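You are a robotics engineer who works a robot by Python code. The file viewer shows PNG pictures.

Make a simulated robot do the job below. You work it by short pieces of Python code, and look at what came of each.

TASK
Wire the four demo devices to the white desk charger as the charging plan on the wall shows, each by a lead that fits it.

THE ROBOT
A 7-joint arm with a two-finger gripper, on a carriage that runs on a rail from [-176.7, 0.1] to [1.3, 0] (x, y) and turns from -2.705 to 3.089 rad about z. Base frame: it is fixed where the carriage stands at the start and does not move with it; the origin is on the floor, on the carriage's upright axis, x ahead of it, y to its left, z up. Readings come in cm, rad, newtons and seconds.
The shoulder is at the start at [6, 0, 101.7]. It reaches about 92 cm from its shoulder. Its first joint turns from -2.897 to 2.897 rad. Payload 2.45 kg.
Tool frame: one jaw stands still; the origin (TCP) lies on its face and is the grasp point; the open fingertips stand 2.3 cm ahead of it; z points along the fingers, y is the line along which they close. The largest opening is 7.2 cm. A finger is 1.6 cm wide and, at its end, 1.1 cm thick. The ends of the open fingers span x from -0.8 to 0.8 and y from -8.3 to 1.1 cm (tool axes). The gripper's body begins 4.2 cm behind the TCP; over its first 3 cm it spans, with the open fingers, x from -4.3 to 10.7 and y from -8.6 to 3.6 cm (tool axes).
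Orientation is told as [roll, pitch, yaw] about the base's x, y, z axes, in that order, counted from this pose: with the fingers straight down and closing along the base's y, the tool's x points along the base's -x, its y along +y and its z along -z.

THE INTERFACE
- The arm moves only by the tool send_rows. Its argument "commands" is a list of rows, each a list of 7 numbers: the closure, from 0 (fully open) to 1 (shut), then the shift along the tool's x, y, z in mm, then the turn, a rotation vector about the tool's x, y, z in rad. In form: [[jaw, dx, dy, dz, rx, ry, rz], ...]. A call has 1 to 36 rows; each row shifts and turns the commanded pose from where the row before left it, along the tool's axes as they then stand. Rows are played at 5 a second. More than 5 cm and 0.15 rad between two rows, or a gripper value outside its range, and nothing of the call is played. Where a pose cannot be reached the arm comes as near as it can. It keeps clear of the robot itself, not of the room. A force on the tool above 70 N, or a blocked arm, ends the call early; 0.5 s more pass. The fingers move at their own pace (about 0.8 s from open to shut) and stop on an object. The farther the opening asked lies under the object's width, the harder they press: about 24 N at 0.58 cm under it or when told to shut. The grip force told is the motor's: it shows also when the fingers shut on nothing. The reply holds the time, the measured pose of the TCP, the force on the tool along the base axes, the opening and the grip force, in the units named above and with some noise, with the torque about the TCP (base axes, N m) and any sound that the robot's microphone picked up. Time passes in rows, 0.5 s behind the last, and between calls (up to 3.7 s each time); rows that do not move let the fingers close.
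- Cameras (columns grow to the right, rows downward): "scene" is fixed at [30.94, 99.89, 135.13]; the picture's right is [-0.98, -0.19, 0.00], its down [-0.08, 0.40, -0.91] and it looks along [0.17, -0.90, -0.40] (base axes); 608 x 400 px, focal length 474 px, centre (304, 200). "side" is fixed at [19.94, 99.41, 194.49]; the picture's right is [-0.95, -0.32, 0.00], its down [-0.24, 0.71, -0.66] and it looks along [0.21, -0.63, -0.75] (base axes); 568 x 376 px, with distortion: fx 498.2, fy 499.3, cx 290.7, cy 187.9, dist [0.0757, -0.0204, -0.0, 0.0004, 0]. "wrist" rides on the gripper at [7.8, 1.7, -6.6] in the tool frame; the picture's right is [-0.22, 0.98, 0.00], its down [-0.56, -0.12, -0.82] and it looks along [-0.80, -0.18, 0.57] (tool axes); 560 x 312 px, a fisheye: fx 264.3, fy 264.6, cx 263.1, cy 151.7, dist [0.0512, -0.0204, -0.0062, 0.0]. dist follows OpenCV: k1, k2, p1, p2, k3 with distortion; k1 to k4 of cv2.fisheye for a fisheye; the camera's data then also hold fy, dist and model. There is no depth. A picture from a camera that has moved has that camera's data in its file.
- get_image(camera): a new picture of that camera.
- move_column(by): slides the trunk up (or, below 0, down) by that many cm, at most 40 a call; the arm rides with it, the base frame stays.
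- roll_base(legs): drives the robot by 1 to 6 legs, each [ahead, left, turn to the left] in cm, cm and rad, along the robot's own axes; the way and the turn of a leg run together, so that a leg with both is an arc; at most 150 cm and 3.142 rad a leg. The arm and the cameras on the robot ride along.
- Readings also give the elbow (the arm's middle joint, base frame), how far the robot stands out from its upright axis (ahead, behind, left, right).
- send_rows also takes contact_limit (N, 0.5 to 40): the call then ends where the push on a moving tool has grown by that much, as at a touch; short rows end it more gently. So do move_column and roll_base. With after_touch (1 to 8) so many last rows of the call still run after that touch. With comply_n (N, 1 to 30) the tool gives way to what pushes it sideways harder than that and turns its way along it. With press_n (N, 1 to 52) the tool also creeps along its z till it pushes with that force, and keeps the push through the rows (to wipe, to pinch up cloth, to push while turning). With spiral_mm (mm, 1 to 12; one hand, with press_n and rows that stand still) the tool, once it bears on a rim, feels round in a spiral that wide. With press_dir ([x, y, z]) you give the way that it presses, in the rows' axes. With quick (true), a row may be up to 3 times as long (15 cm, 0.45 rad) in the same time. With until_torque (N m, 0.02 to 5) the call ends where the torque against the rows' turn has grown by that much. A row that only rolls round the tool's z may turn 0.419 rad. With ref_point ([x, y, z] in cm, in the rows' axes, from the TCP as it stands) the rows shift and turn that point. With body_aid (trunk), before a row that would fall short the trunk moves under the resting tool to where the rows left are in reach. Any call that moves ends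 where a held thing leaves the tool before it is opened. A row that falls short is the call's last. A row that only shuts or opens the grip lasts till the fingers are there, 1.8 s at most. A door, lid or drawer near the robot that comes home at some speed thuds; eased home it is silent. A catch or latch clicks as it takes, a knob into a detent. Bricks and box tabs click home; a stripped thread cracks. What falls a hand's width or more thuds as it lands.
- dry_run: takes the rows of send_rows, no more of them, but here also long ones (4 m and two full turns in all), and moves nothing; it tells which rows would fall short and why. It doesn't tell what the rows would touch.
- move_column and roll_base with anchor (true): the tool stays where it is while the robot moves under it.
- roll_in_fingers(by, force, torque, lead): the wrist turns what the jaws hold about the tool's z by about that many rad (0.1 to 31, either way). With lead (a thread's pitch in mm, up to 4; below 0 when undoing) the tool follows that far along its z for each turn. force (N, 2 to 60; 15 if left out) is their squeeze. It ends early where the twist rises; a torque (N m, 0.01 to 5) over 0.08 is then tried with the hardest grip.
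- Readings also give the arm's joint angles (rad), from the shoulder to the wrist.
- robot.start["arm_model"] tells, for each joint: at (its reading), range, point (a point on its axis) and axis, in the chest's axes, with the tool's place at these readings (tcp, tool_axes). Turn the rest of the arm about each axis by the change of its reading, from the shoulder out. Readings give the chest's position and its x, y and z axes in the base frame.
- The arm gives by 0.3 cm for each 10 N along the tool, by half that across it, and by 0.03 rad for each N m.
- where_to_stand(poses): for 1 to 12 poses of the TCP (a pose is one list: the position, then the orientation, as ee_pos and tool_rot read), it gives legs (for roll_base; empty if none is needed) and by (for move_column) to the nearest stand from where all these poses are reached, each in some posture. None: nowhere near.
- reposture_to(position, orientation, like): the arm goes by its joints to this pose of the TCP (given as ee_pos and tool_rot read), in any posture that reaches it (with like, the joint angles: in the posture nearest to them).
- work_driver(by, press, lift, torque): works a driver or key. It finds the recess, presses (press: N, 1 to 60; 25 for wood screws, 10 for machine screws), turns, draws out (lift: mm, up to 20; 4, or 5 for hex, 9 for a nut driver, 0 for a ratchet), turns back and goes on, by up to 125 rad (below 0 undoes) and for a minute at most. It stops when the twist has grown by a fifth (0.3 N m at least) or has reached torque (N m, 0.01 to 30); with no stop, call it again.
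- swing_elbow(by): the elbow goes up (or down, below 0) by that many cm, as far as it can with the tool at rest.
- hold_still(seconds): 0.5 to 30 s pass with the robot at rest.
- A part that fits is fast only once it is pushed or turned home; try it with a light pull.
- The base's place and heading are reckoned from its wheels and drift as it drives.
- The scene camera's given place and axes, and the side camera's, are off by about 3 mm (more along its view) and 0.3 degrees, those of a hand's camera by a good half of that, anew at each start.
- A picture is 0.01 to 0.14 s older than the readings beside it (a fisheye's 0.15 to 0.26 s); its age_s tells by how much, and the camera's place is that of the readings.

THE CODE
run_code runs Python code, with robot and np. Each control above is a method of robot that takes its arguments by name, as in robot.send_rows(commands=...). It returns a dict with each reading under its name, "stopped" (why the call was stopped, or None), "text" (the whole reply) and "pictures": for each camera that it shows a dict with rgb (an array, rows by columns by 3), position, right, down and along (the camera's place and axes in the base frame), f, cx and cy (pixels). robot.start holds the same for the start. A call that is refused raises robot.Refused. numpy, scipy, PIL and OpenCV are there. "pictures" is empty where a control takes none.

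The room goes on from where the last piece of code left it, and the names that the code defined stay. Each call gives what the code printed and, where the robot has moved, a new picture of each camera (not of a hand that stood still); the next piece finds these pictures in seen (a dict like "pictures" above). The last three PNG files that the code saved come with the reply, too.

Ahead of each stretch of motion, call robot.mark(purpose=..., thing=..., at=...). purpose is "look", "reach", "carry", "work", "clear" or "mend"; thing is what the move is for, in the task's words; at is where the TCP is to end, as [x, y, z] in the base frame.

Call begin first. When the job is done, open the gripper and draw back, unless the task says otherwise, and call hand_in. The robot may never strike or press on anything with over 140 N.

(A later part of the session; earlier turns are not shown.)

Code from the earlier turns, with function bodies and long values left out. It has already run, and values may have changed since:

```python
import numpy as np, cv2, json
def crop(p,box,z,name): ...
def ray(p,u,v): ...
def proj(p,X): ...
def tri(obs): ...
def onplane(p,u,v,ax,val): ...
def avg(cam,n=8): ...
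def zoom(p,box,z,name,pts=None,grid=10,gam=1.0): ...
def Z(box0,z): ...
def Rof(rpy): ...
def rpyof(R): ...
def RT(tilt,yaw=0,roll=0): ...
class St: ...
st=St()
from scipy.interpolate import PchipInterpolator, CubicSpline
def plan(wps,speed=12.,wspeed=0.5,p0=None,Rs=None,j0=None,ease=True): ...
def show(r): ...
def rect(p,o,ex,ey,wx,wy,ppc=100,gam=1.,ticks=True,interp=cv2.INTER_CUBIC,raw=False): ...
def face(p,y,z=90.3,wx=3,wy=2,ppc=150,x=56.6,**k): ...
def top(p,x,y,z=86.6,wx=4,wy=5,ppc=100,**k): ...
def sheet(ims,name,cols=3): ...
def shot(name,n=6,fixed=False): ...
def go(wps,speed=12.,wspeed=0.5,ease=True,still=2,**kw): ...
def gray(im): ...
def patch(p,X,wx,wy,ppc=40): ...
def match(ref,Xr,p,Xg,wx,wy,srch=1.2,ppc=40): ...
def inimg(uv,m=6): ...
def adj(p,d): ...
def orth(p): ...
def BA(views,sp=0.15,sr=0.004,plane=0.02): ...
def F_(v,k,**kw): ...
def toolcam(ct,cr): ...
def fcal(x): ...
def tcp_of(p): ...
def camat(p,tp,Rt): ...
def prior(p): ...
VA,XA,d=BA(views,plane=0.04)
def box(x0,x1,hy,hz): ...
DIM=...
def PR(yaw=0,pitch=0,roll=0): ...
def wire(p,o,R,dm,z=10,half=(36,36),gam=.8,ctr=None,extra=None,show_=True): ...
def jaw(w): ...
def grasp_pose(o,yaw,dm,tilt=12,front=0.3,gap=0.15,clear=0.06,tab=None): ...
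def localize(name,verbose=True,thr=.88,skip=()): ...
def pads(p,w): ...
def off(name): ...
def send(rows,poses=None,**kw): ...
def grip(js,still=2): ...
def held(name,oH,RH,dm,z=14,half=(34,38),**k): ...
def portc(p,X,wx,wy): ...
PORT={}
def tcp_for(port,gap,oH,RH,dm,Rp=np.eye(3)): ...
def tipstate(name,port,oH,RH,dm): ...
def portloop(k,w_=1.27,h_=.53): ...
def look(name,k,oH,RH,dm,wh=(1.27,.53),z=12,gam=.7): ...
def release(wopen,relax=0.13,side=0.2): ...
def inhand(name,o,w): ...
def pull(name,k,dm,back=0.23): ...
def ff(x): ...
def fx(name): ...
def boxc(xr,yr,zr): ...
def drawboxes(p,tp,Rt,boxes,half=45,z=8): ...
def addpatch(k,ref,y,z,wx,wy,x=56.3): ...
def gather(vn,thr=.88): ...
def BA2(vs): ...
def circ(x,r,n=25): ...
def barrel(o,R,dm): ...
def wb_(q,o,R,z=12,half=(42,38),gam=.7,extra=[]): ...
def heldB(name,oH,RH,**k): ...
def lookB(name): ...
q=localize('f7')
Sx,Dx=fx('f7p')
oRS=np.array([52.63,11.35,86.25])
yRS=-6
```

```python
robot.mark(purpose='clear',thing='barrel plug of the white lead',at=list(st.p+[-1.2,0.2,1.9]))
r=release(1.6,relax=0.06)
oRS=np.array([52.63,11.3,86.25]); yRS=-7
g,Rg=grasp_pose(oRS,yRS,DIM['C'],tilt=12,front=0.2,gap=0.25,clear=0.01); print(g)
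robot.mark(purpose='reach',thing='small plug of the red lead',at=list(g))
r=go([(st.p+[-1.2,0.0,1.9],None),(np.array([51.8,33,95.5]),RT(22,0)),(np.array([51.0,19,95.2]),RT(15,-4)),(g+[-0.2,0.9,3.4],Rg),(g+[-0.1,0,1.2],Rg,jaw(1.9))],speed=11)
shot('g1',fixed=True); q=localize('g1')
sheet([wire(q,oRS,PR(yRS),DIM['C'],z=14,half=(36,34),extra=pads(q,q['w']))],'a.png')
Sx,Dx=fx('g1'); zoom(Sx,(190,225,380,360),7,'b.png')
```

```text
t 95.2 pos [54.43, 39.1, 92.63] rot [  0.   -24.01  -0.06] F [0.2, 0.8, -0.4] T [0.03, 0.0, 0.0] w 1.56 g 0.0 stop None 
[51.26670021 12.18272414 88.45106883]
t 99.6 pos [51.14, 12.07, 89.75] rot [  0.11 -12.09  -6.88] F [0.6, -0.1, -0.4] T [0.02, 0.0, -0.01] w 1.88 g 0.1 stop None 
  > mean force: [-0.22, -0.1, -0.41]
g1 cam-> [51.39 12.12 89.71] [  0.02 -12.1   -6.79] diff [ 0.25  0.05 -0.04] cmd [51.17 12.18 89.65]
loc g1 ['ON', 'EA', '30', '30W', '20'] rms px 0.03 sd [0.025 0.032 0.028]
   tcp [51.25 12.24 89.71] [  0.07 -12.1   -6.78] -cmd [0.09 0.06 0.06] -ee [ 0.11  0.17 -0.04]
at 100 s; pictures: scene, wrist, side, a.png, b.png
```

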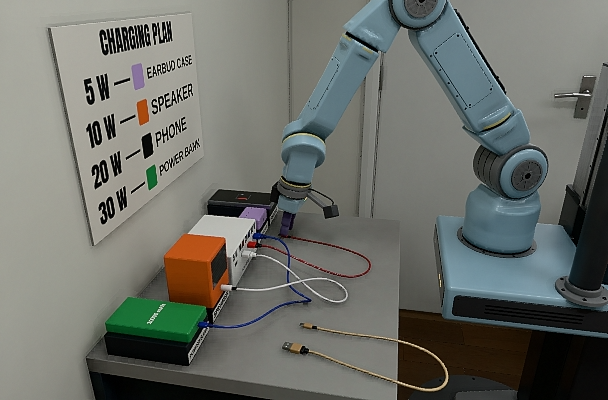

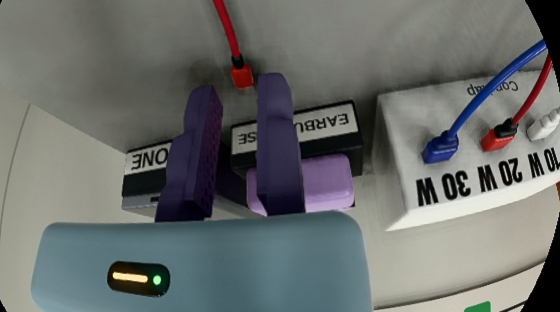

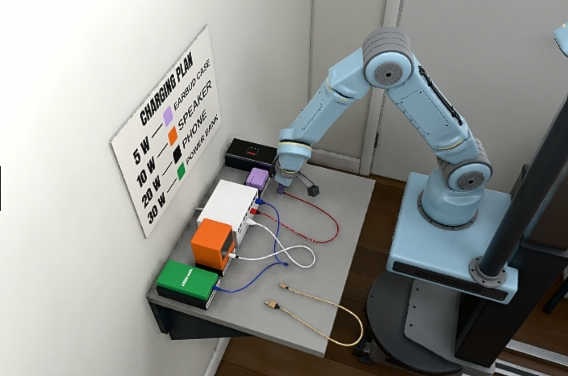

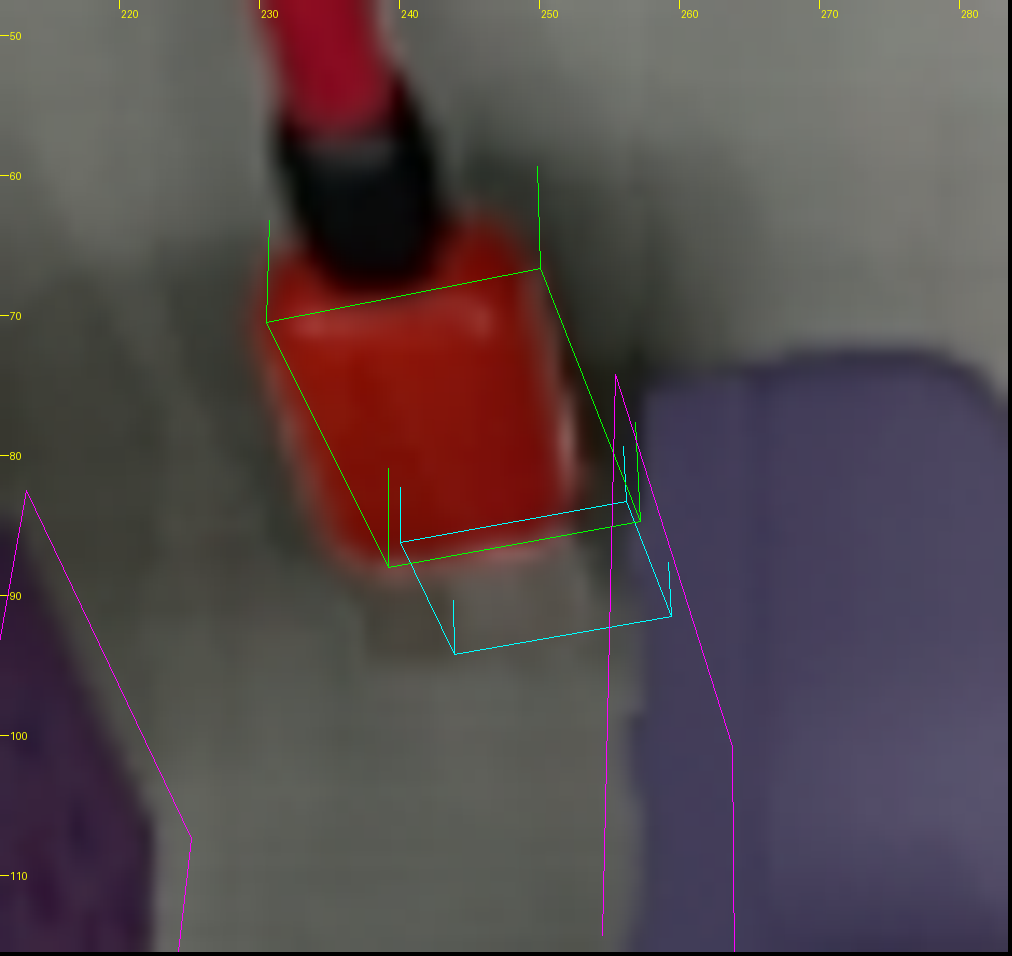

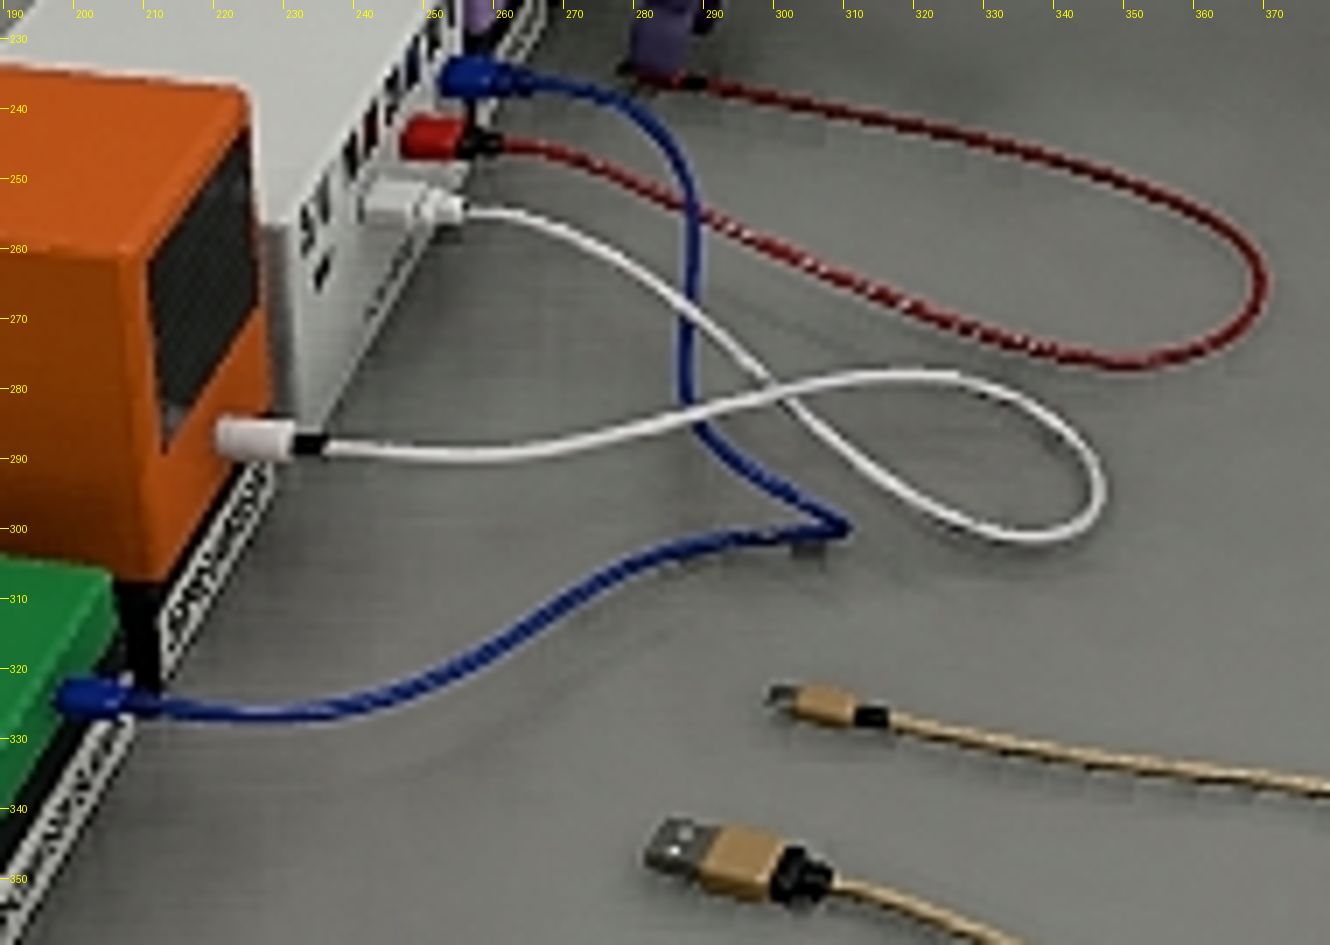

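```python
zt=86.25+.225
a_=onplane(q,239.2,69.0,2,zt); b_=onplane(q,243.6,87.0,2,zt); print(a_,b_,np.linalg.norm(b_-a_))
yRS=float(np.degrees(np.arctan2(*(b_-a_)[[1,0]]))); oRS=(a_+b_)/2+PR(yRS)@[.7,0,-.225]; print(oRS,yRS)
sheet([wire(q,oRS,PR(yRS),DIM['C'],z=16,half=(24,30)),wire(q,oRS,PR(yRS),DIM['C'],z=16,half=(24,30),show_=False,gam=.5)],'a.png')
```

```text
[51.24752123 11.41566351 86.475     ] [52.58507528 11.07347245 86.475     ] 1.3806323051464293
[52.59445697 11.0710723  86.25      ] -14.350380475170505
at 100 s; pictures: a.png
```

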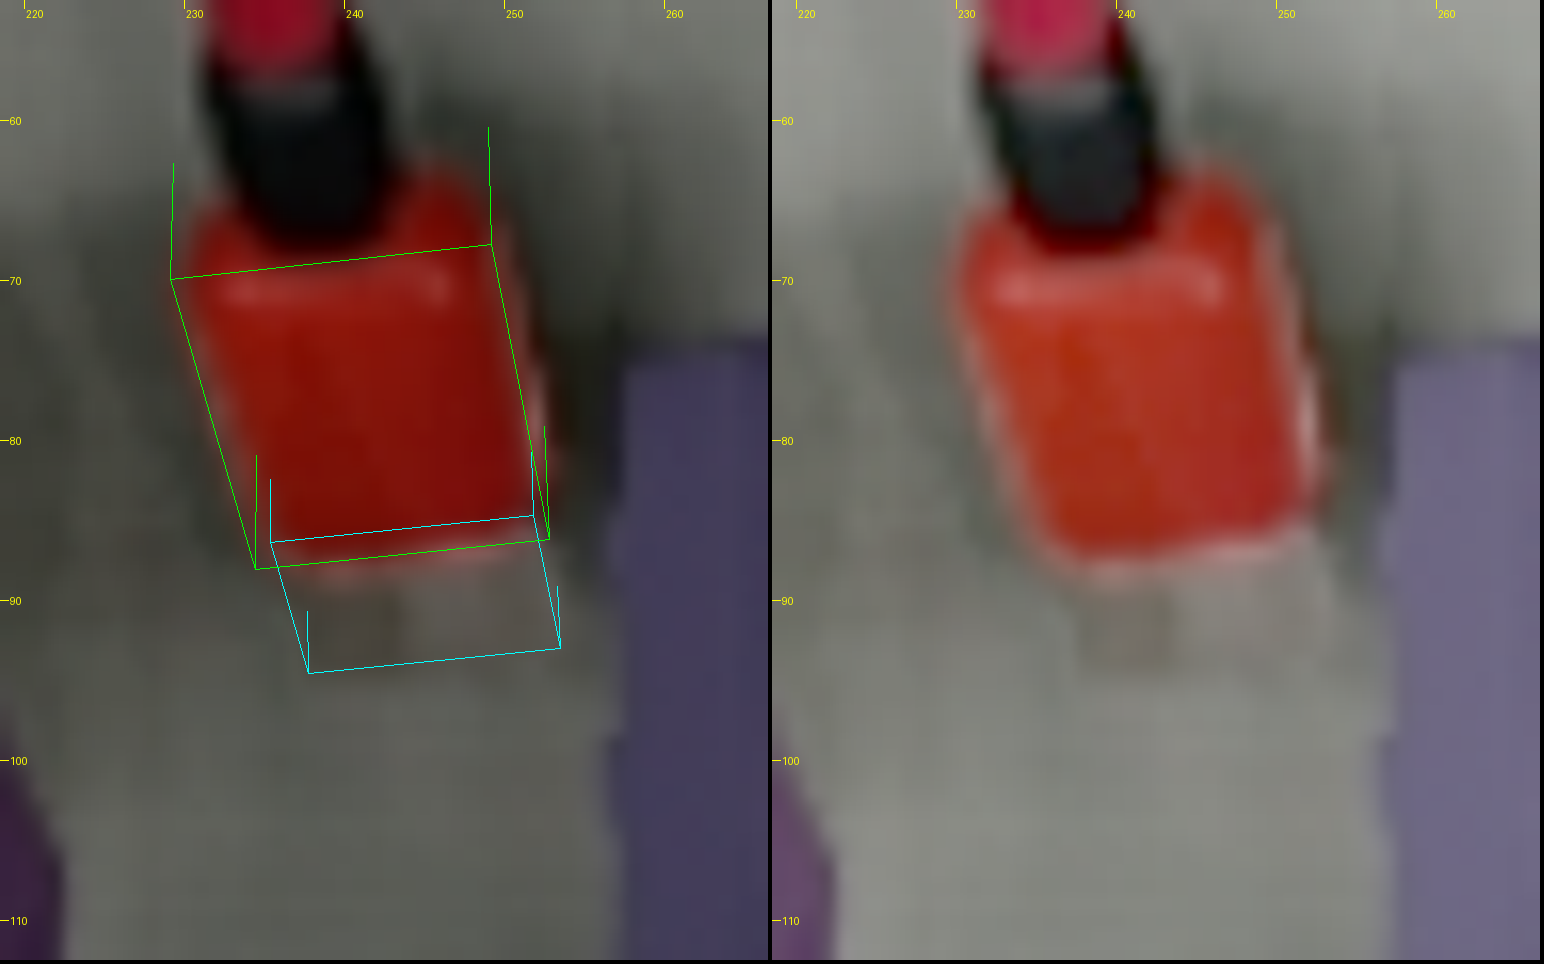

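```python
oRS=oRS+[0.03,0,0]
g,Rg=grasp_pose(oRS,yRS,DIM['C'],tilt=12,front=0.24,gap=0.22,clear=0.01)
o_=off('g1')*[0.7,0.5,0.3]
r=go([(g-o_+[0,0,0.7],Rg),(g-o_,Rg)],speed=1.8,wspeed=.3,contact_limit=4,still=2)
shot('g2'); q=localize('g2'); print('want',g)
sheet([wire(q,oRS,PR(yRS),DIM['C'],z=14,half=(36,34),extra=pads(q,q['w']))],'a.png')
```

```text
t 101.4 pos [51.27, 12.11, 88.46] rot [  0.11 -12.09 -14.55] F [0.3, 0.5, 0.2] T [-0.02, 0.0, 0.01] w 1.88 g 0.0 stop None 
  > mean force: [0.32, 0.11, -0.26]
g2 cam-> [51.38 12.01 88.49] [  0.06 -12.07 -14.27] diff [ 0.11 -0.1   0.03] cmd [51.28 12.07 88.43]
loc g2 ['EA', '30', '30W'] rms px 0.03 sd [0.04  0.029 0.028]
   tcp [51.33 12.06 88.45] [  0.08 -12.06 -14.28] -cmd [ 0.05 -0.01  0.02] -ee [ 0.06 -0.05 -0.01]
want [51.33910572 12.10180872 88.45106883]
at 101 s; pictures: scene, wrist, side, a.png
```

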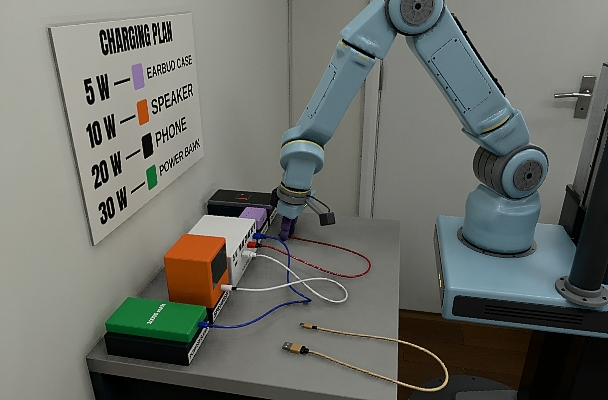

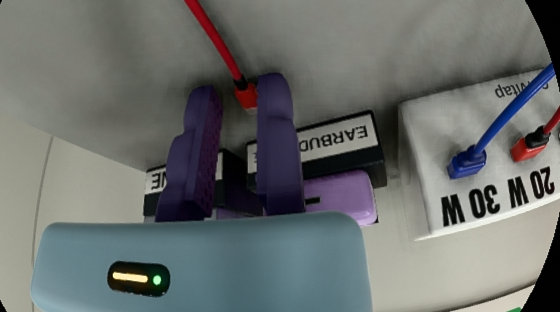

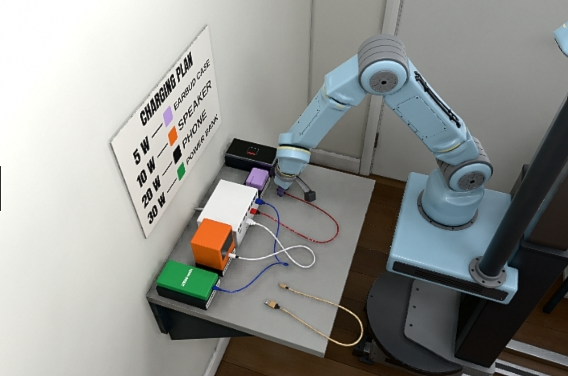

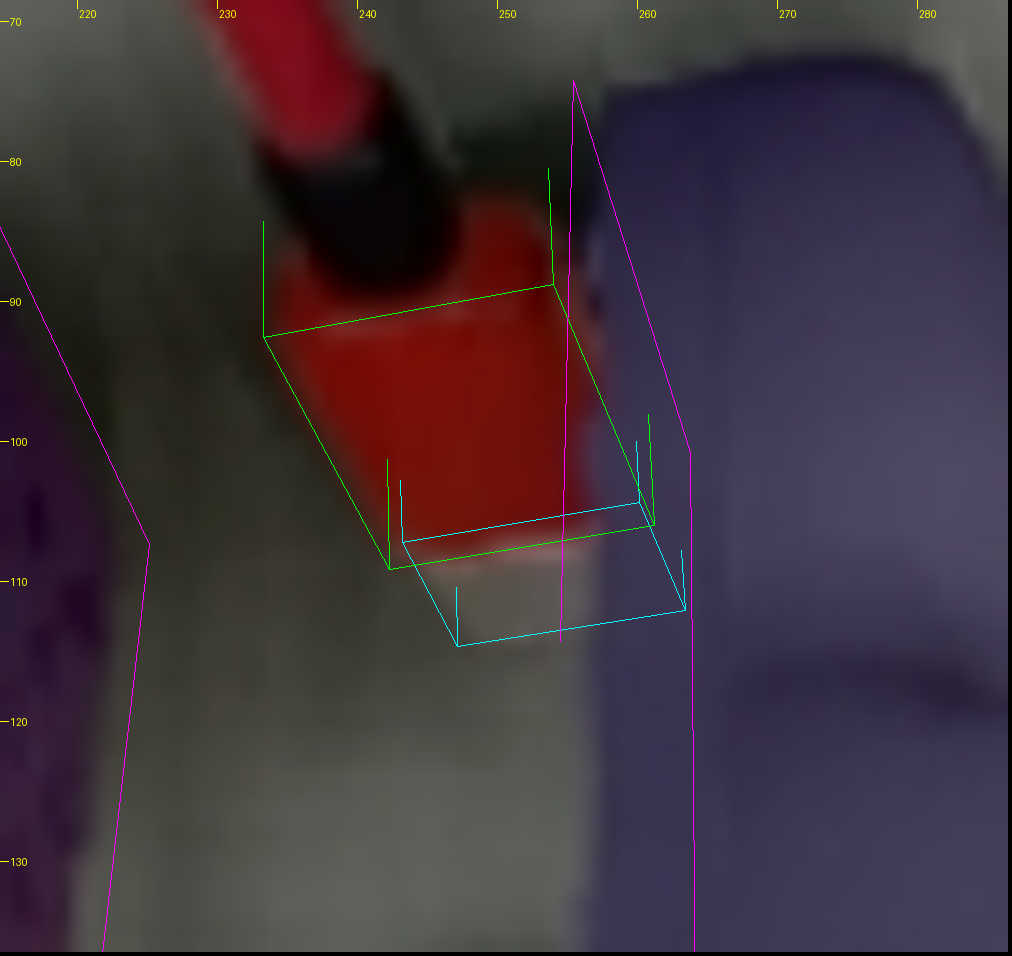

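```python
r=grip([jaw(1.05),1.0],still=1)
shot('g3'); q=localize('g3')
oH,RH=inhand('g3',oRS,r['gripper_width']); print(oH)
sheet([held('g3',oH,RH,DIM['C'],z=16,half=(22,30)),held('g3',oH,RH,DIM['C'],z=16,half=(22,30),show_=False,gam=.6)],'a.png')
sheet([face(VA[v],3,z=88.6,x=56.35,wx=10,wy=6,ppc=45,gam=.7) for v in['a1','b1','b3','e1','e2','c3']],'b.png',3)
```

```text
t 102.6 pos [51.27, 12.1, 88.47] rot [  0.11 -12.09 -14.55] F [0.4, -0.1, 0.0] T [0.01, -0.02, -0.01] w 0.83 g 23.8 stop None 
  > mean force: [0.22, -0.09, -0.08]
g3 cam-> [51.38 12.   88.5 ] [  0.07 -12.07 -14.28] diff [ 0.11 -0.1   0.03] cmd [51.28 12.07 88.43]
loc g3 ['ON', 'EA', '30', '30W'] rms px 0.02 sd [0.029 0.029 0.027]
   tcp [51.33 12.06 88.46] [  0.08 -12.07 -14.29] -cmd [ 0.05 -0.01  0.03] -ee [ 0.06 -0.04 -0.01]
[-1.00682734 -0.415       2.47561995]
at 103 s; pictures: scene, wrist, side, a.png, b.png
```

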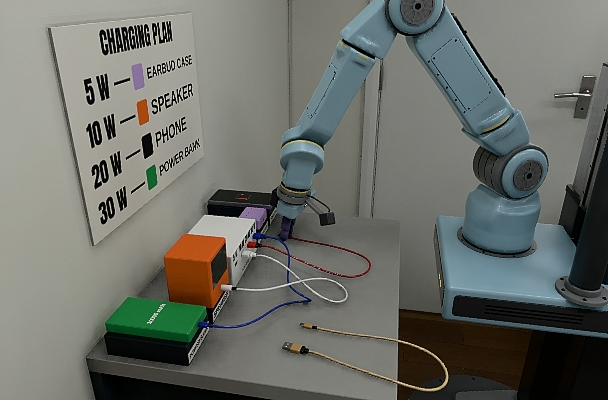

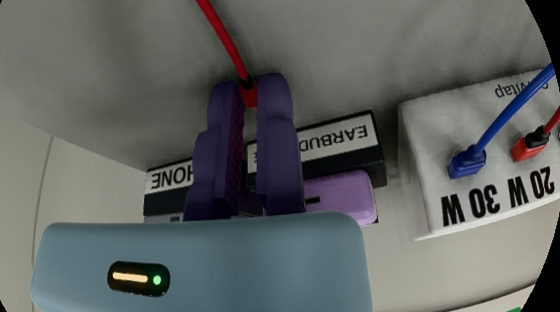

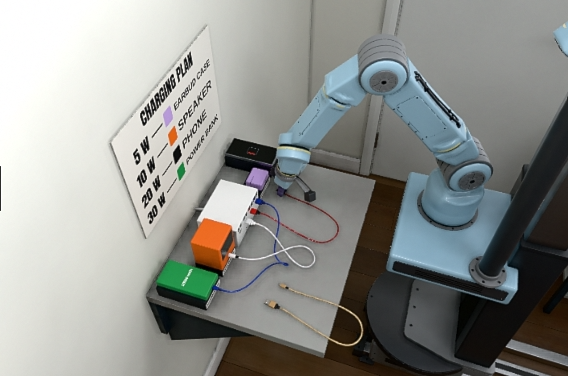

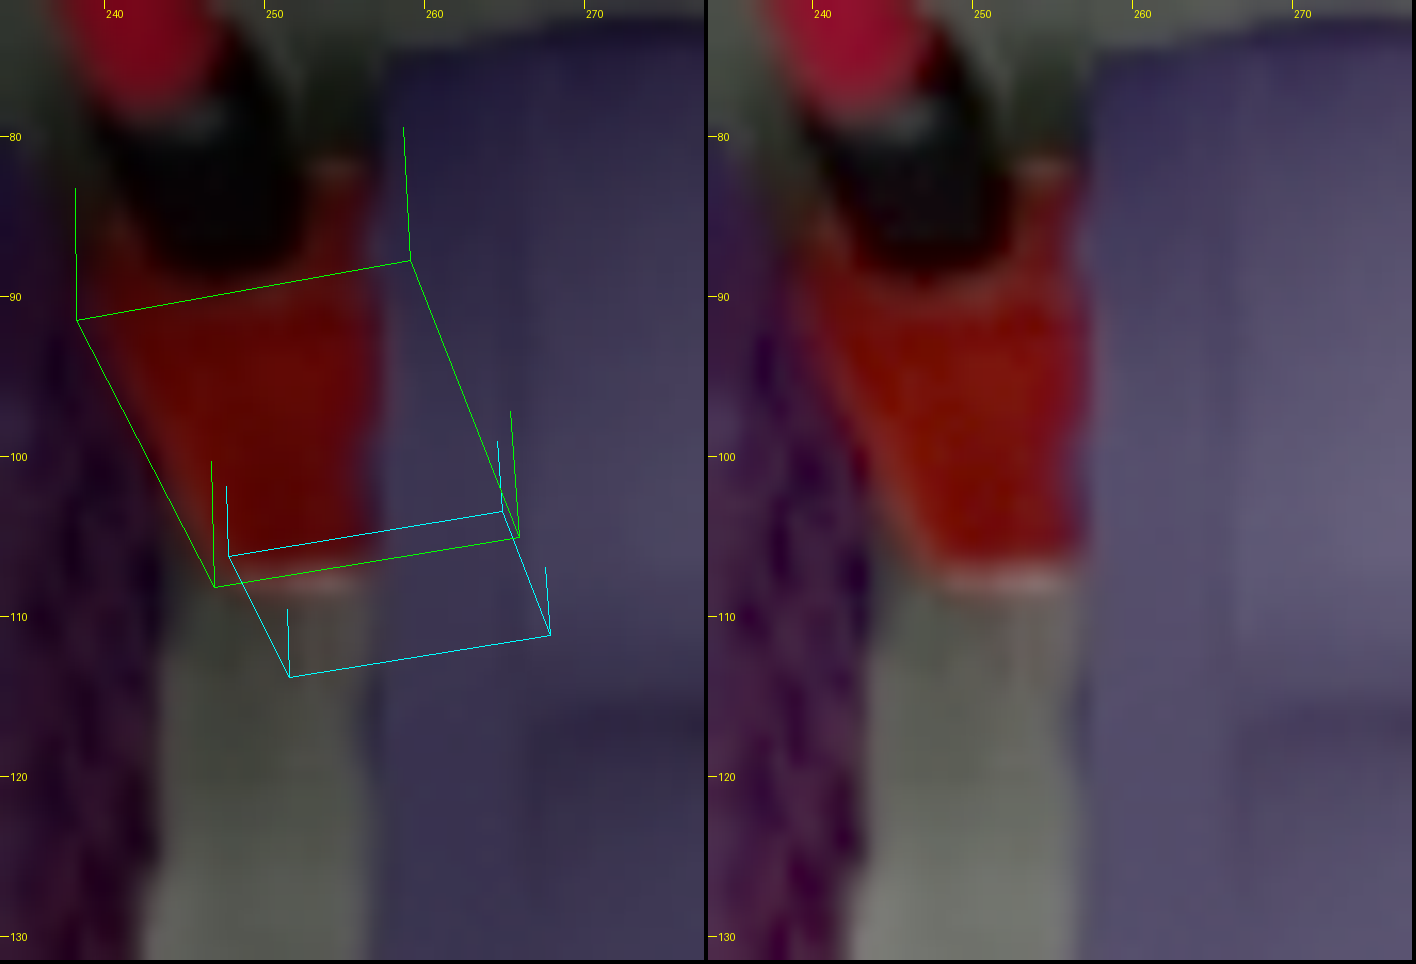

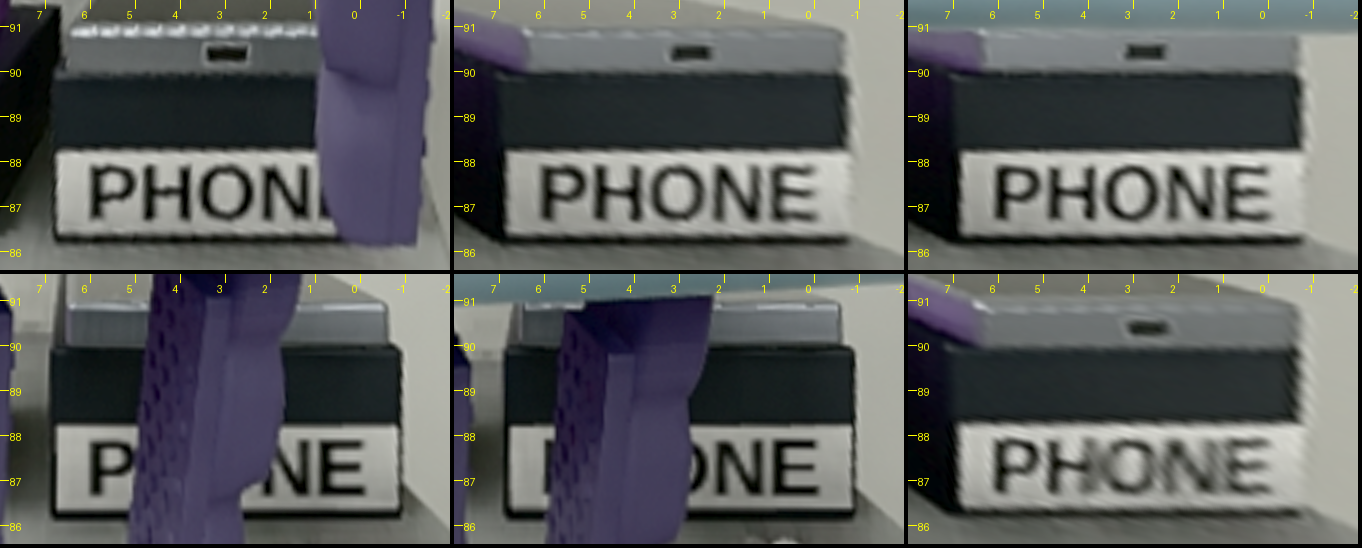

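```python
addpatch('E','e2',0.5,87.1,1.6,1.2,x=56.4); addpatch('P','a1',5.5,87.1,1.5,1.2,x=56.4)
t_,R_=tcp_for(PORT['phone']+[0,0.03,-0.02],0.45,oH,RH,DIM['C']); print(t_,np.degrees(rpyof(R_)))
robot.mark(purpose='carry',thing='small plug of the red lead to the phone',at=list(t_))
r=go([(st.p+[0,-0.4,1.8],None),(np.array([51.9,6.5,92.3]),RT(12,-7)),(t_+[-0.8,0.1,0],R_),(t_,R_)],speed=7)
shot('g4',fixed=True); q=localize('g4'); e=look('g4','phone',oH,RH,DIM['C'],wh=(.9,.32),gam=.55)
```

```text
[53.50782312  3.38218312 92.66612547] [ 8.08331944e-02 -1.20666351e+01  7.99487085e-15]
t 105.3 pos [53.34, 3.38, 92.78] rot [  0.11 -12.09  -0.11] F [-0.1, 0.3, 0.0] T [-0.03, -0.01, 0.03] w 0.83 g 24.0 stop None 
  > mean force: [0.16, -0.07, 0.01]
g4 cam-> [53.55  3.35 92.68] [  0.15 -12.07  -0.08] diff [ 0.21 -0.03 -0.1 ] cmd [53.51  3.38 92.67]
loc g4 ['ear', 'PH', 'EA', 'UD', 'SE', '30W', 'E', 'P'] rms px 0.04 sd [0.026 0.031 0.029]
   tcp [53.45  3.35 92.64] [  0.09 -12.05  -0.05] -cmd [-0.05 -0.03 -0.03] -ee [ 0.11 -0.03 -0.14]
tip - port [-0.505 -0.005 -0.051] plug rpy [ 0.01  0.01 -0.05]
at 105 s; pictures: scene, wrist, side, a.png
```

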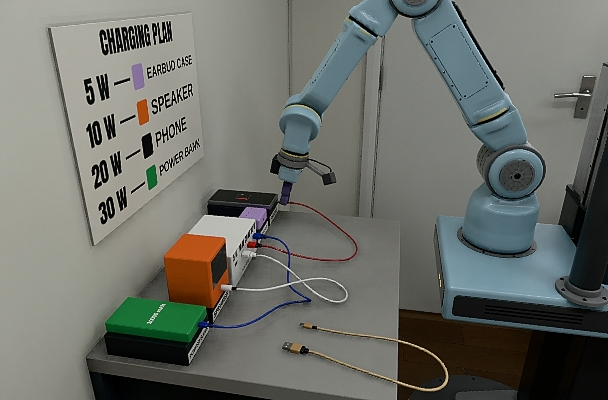

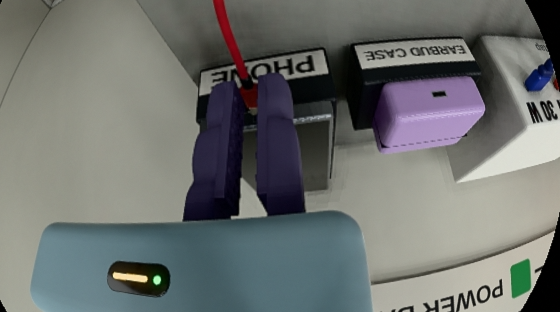

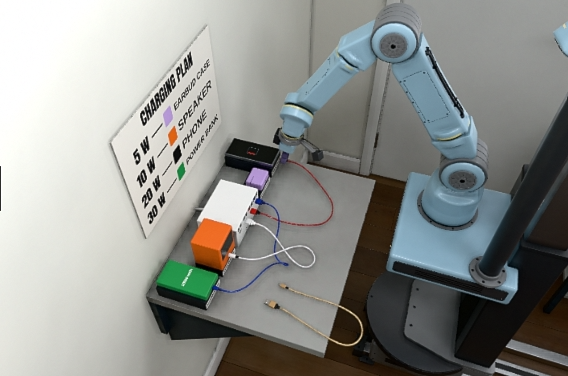

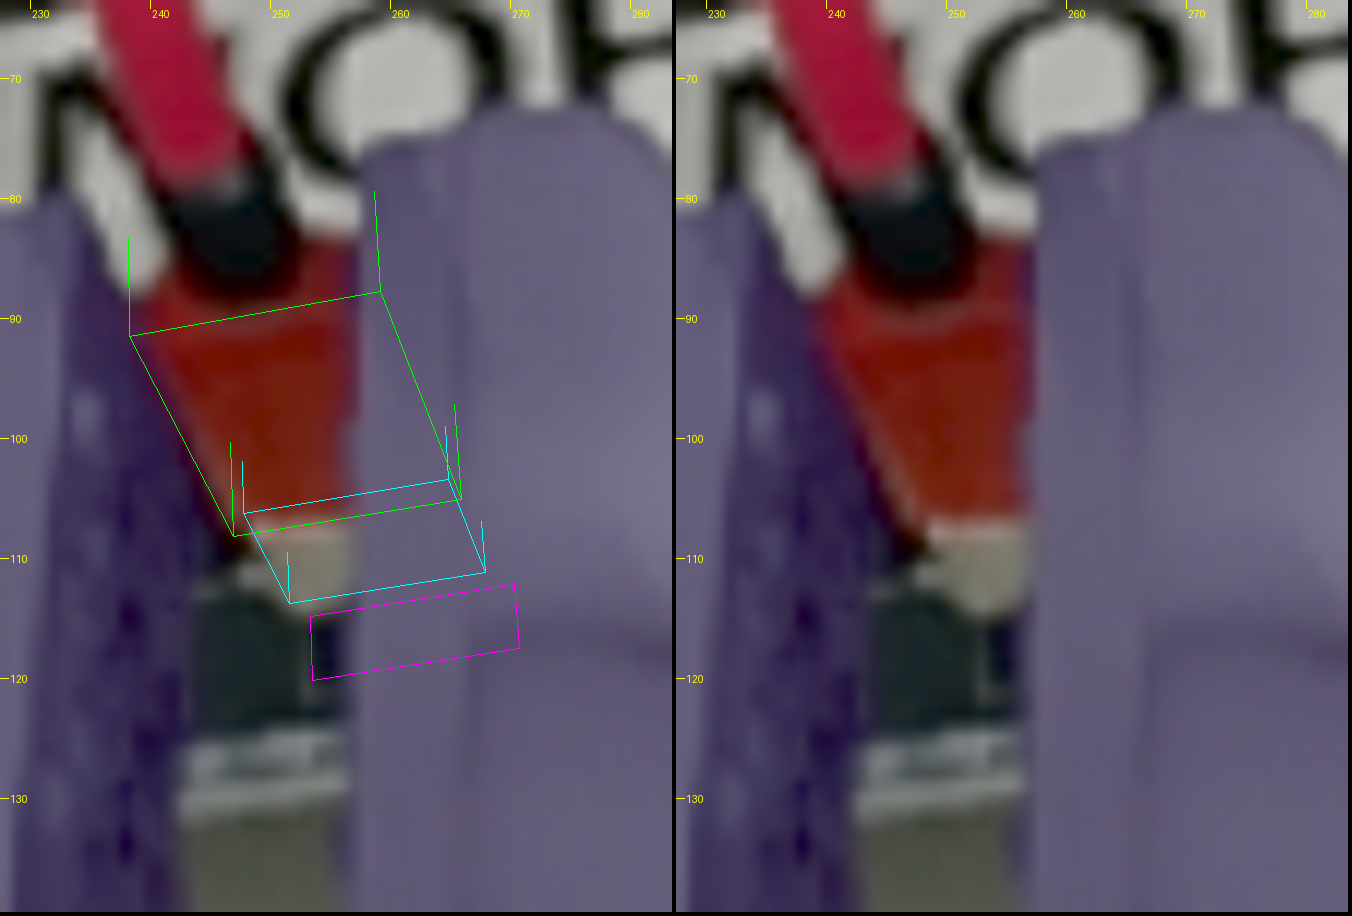

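```python
robot.mark(purpose='work',thing='press the small red plug into the phone',at=list(st.p+[1.2,0,0]))
r=go([(st.p+[0.33,0.01,-0.01],None)],speed=0.7,ease=False,contact_limit=4)
shot('g5'); q=localize('g5'); e=look('g5','phone',oH,RH,DIM['C'],wh=(.9,.32),gam=.5)
```

```text
t 106.9 pos [53.78, 3.3, 92.63] rot [  0.11 -12.15  -0.11] F [-0.2, 0.2, 0.0] T [0.0, -0.04, 0.0] w 0.83 g 23.8 stop stopped in row 5: the force on the tool changed by as much as was asked; the commanded pose now lies on the row's line, as far along as the tool got 
  > mean force: [-0.36, 0.19, 0.61]
g5 cam-> [54.02  3.35 92.56] [  0.08 -12.14   0.02] diff [ 0.24  0.05 -0.07] cmd [53.78  3.39 92.66]
loc g5 ['ear', 'PH', 'EA', 'UD', 'SE', '30W', 'E', 'P'] rms px 0.05 sd [0.026 0.03  0.028]
   tcp [53.84  3.36 92.64] [  0.11 -12.13  -0.02] -cmd [ 0.06 -0.03 -0.01] -ee [0.06 0.06 0.01]
tip - port [-0.113  0.008 -0.039] plug rpy [ 0.03 -0.07 -0.01]
at 107 s; pictures: scene, wrist, side, a.png
```

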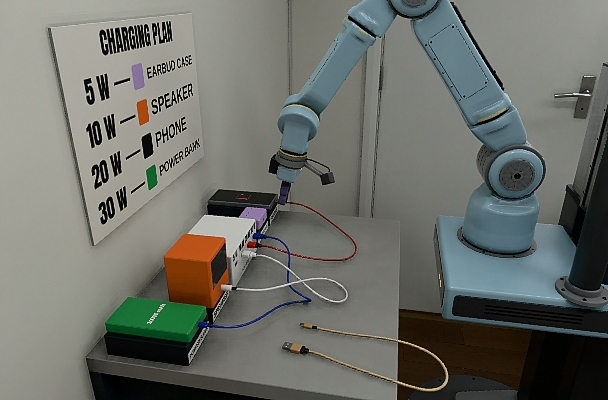

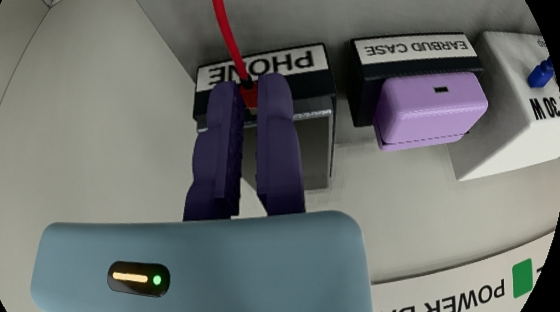

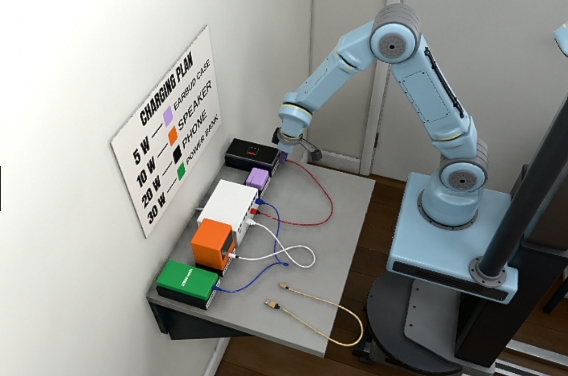

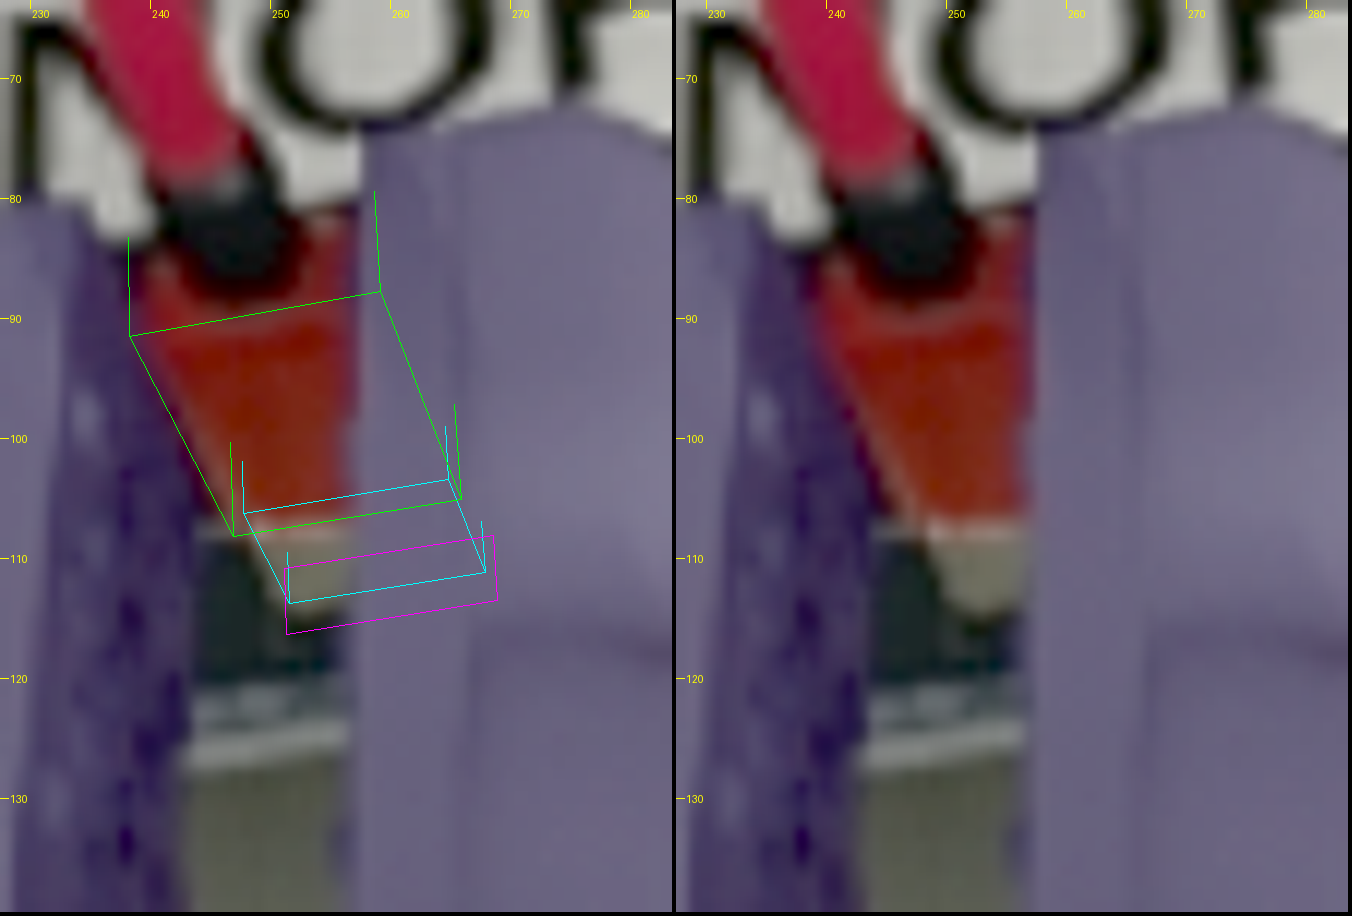

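```python
r=go([(st.p+[0.02,0.05,0.02],None),(st.p+[1.15,0.05,0.02],None)],speed=0.6,ease=False,contact_limit=13)
shot('g6',n=4); q=localize('g6'); e=look('g6','phone',oH,RH,DIM['C'],wh=(.9,.32),gam=.5)
```

```text
t 109.4 pos [54.55, 3.38, 92.67] rot [  0.17 -11.75  -0.29] F [-8.5, 0.6, 0.6] T [0.01, 0.18, -0.03] w 0.83 g 23.9 stop None 
  > mean force: [-8.08, -0.66, 0.38]
  > heard: snap
g6 cam-> [54.65  3.35 92.67] [  0.08 -11.6   -0.13] diff [ 0.1  -0.03  0.  ] cmd [54.93  3.44 92.68]
loc g6 ['ear', 'PH', 'EA', 'UD', 'SE', 'E', 'P'] rms px 0.03 sd [0.027 0.03  0.027]
   tcp [54.65  3.4  92.67] [  0.1  -11.58  -0.15] -cmd [-0.28 -0.04 -0.01] -ee [ 0.1   0.02 -0.  ]
tip - port [ 0.674  0.047 -0.04 ] plug rpy [ 0.01  0.48 -0.15]
at 109 s; pictures: scene, wrist, side, a.png
```

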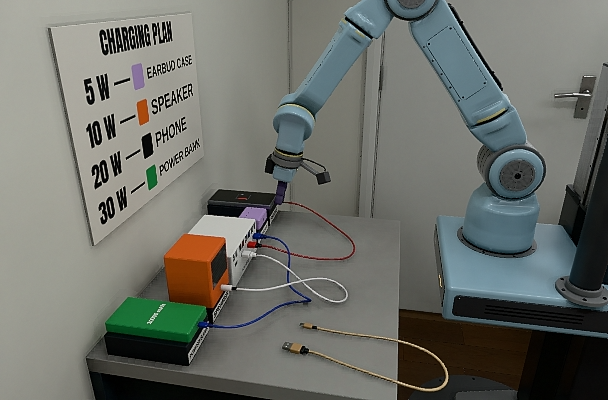

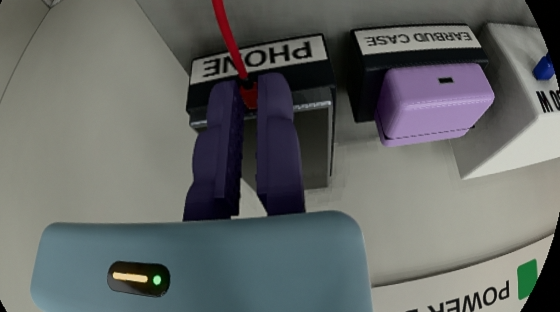

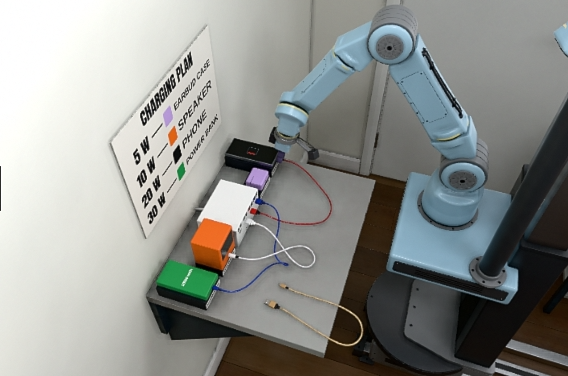

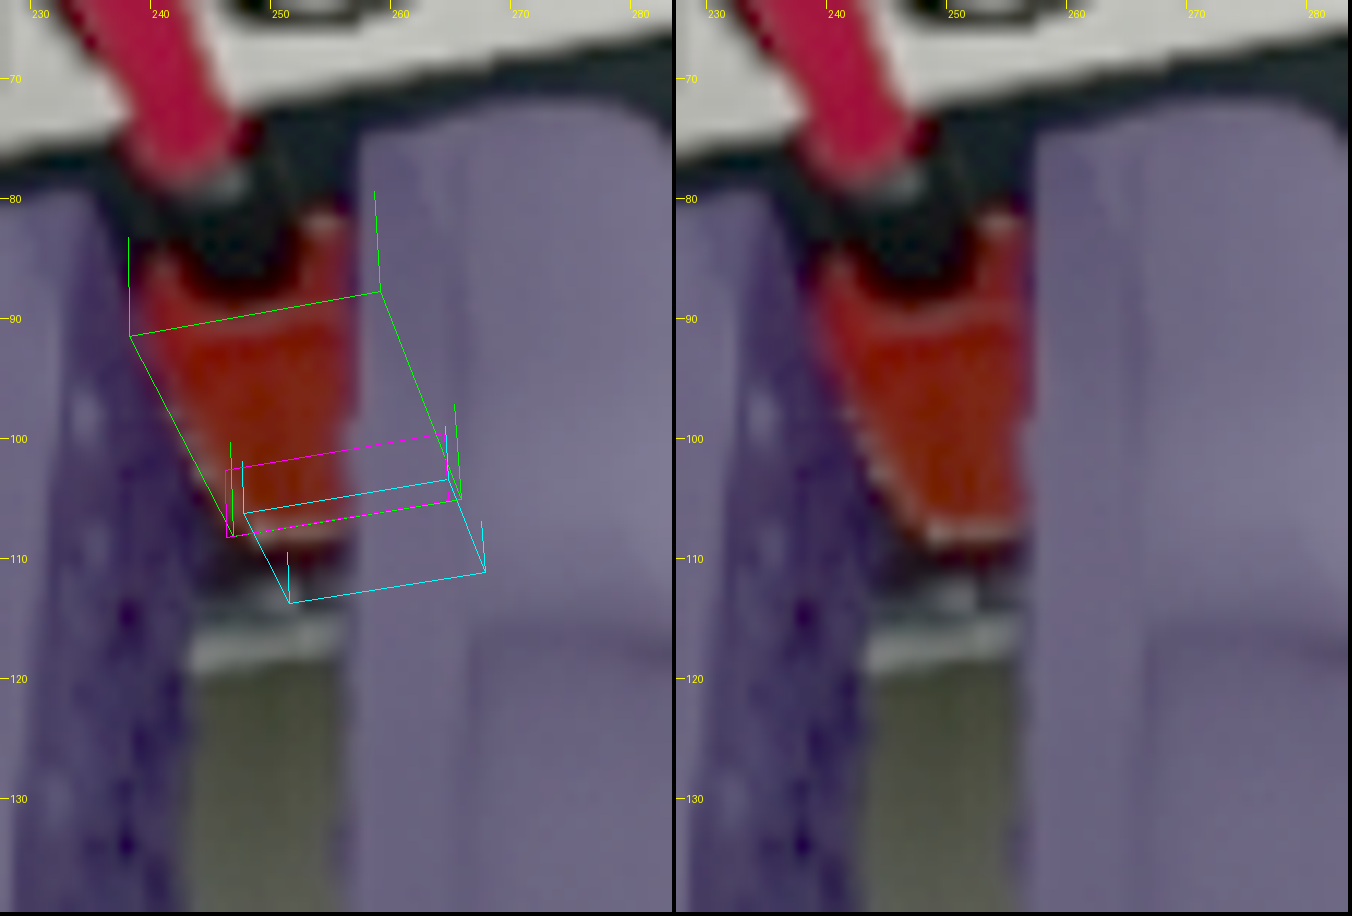

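```python
robot.mark(purpose='work',thing='light pull on the small red plug',at=list(tcp_of(q)[0]-[0.1,0,0]))
pull('g6','phone',DIM['C'],back=0.22)
Sx,Dx=fx('g6p')
sheet([zoom(Sx,(195,195,370,360),5,None),zoom(Dx,(205,150,345,315),5,None)],'a.png')
def curve3d(c1,c2):
    # match polylines seen in scene (c1) and side (c2) by epipolar nearness
    def dens(c):
        c=np.array(c,float); t=np.r_[0,np.cumsum(np.linalg.norm(np.diff(c,axis=0),axis=1))]; return CubicSpline(t,c)(np.linspace(0,t[-1],150))
    A=dens(c1);B=dens(c2); out=[]
    for i in range(0,150,10):
        o1,d1=ray(Sx,*A[i]); best=None
        for j in range(max(0,i-30),min(150,i+30)):
            o2,d2=ray(Dx,*B[j]); n=np.cross(d1,d2); e=abs((o2-o1)@n)/np.linalg.norm(n)+0.004*abs(i-j)
            if best is None or e<best[0]: best=(e,j)
        out.append(tri([(Sx,*A[i]),(Dx,*B[best[1]])])[0])
    return np.array(out)
```

```text
t 110.3 pos [54.52, 3.38, 92.65] rot [ -0.23 -12.2   -0.29] F [3.5, -1.7, -0.9] T [-0.05, -0.05, 0.0] w 0.83 g 24.0 stop None 
  > mean force: [2.66, -1.92, -0.57]
g6p cam-> [54.73  3.28 92.57] [ -0.08 -12.24  -0.12] diff [ 0.21 -0.1  -0.08] cmd [54.43  3.44 92.71]
tip - port [ 0.662  0.053 -0.023] plug rpy [-0.12 -0.18 -0.16]
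at 110 s; pictures: scene, wrist, side, a.png
```

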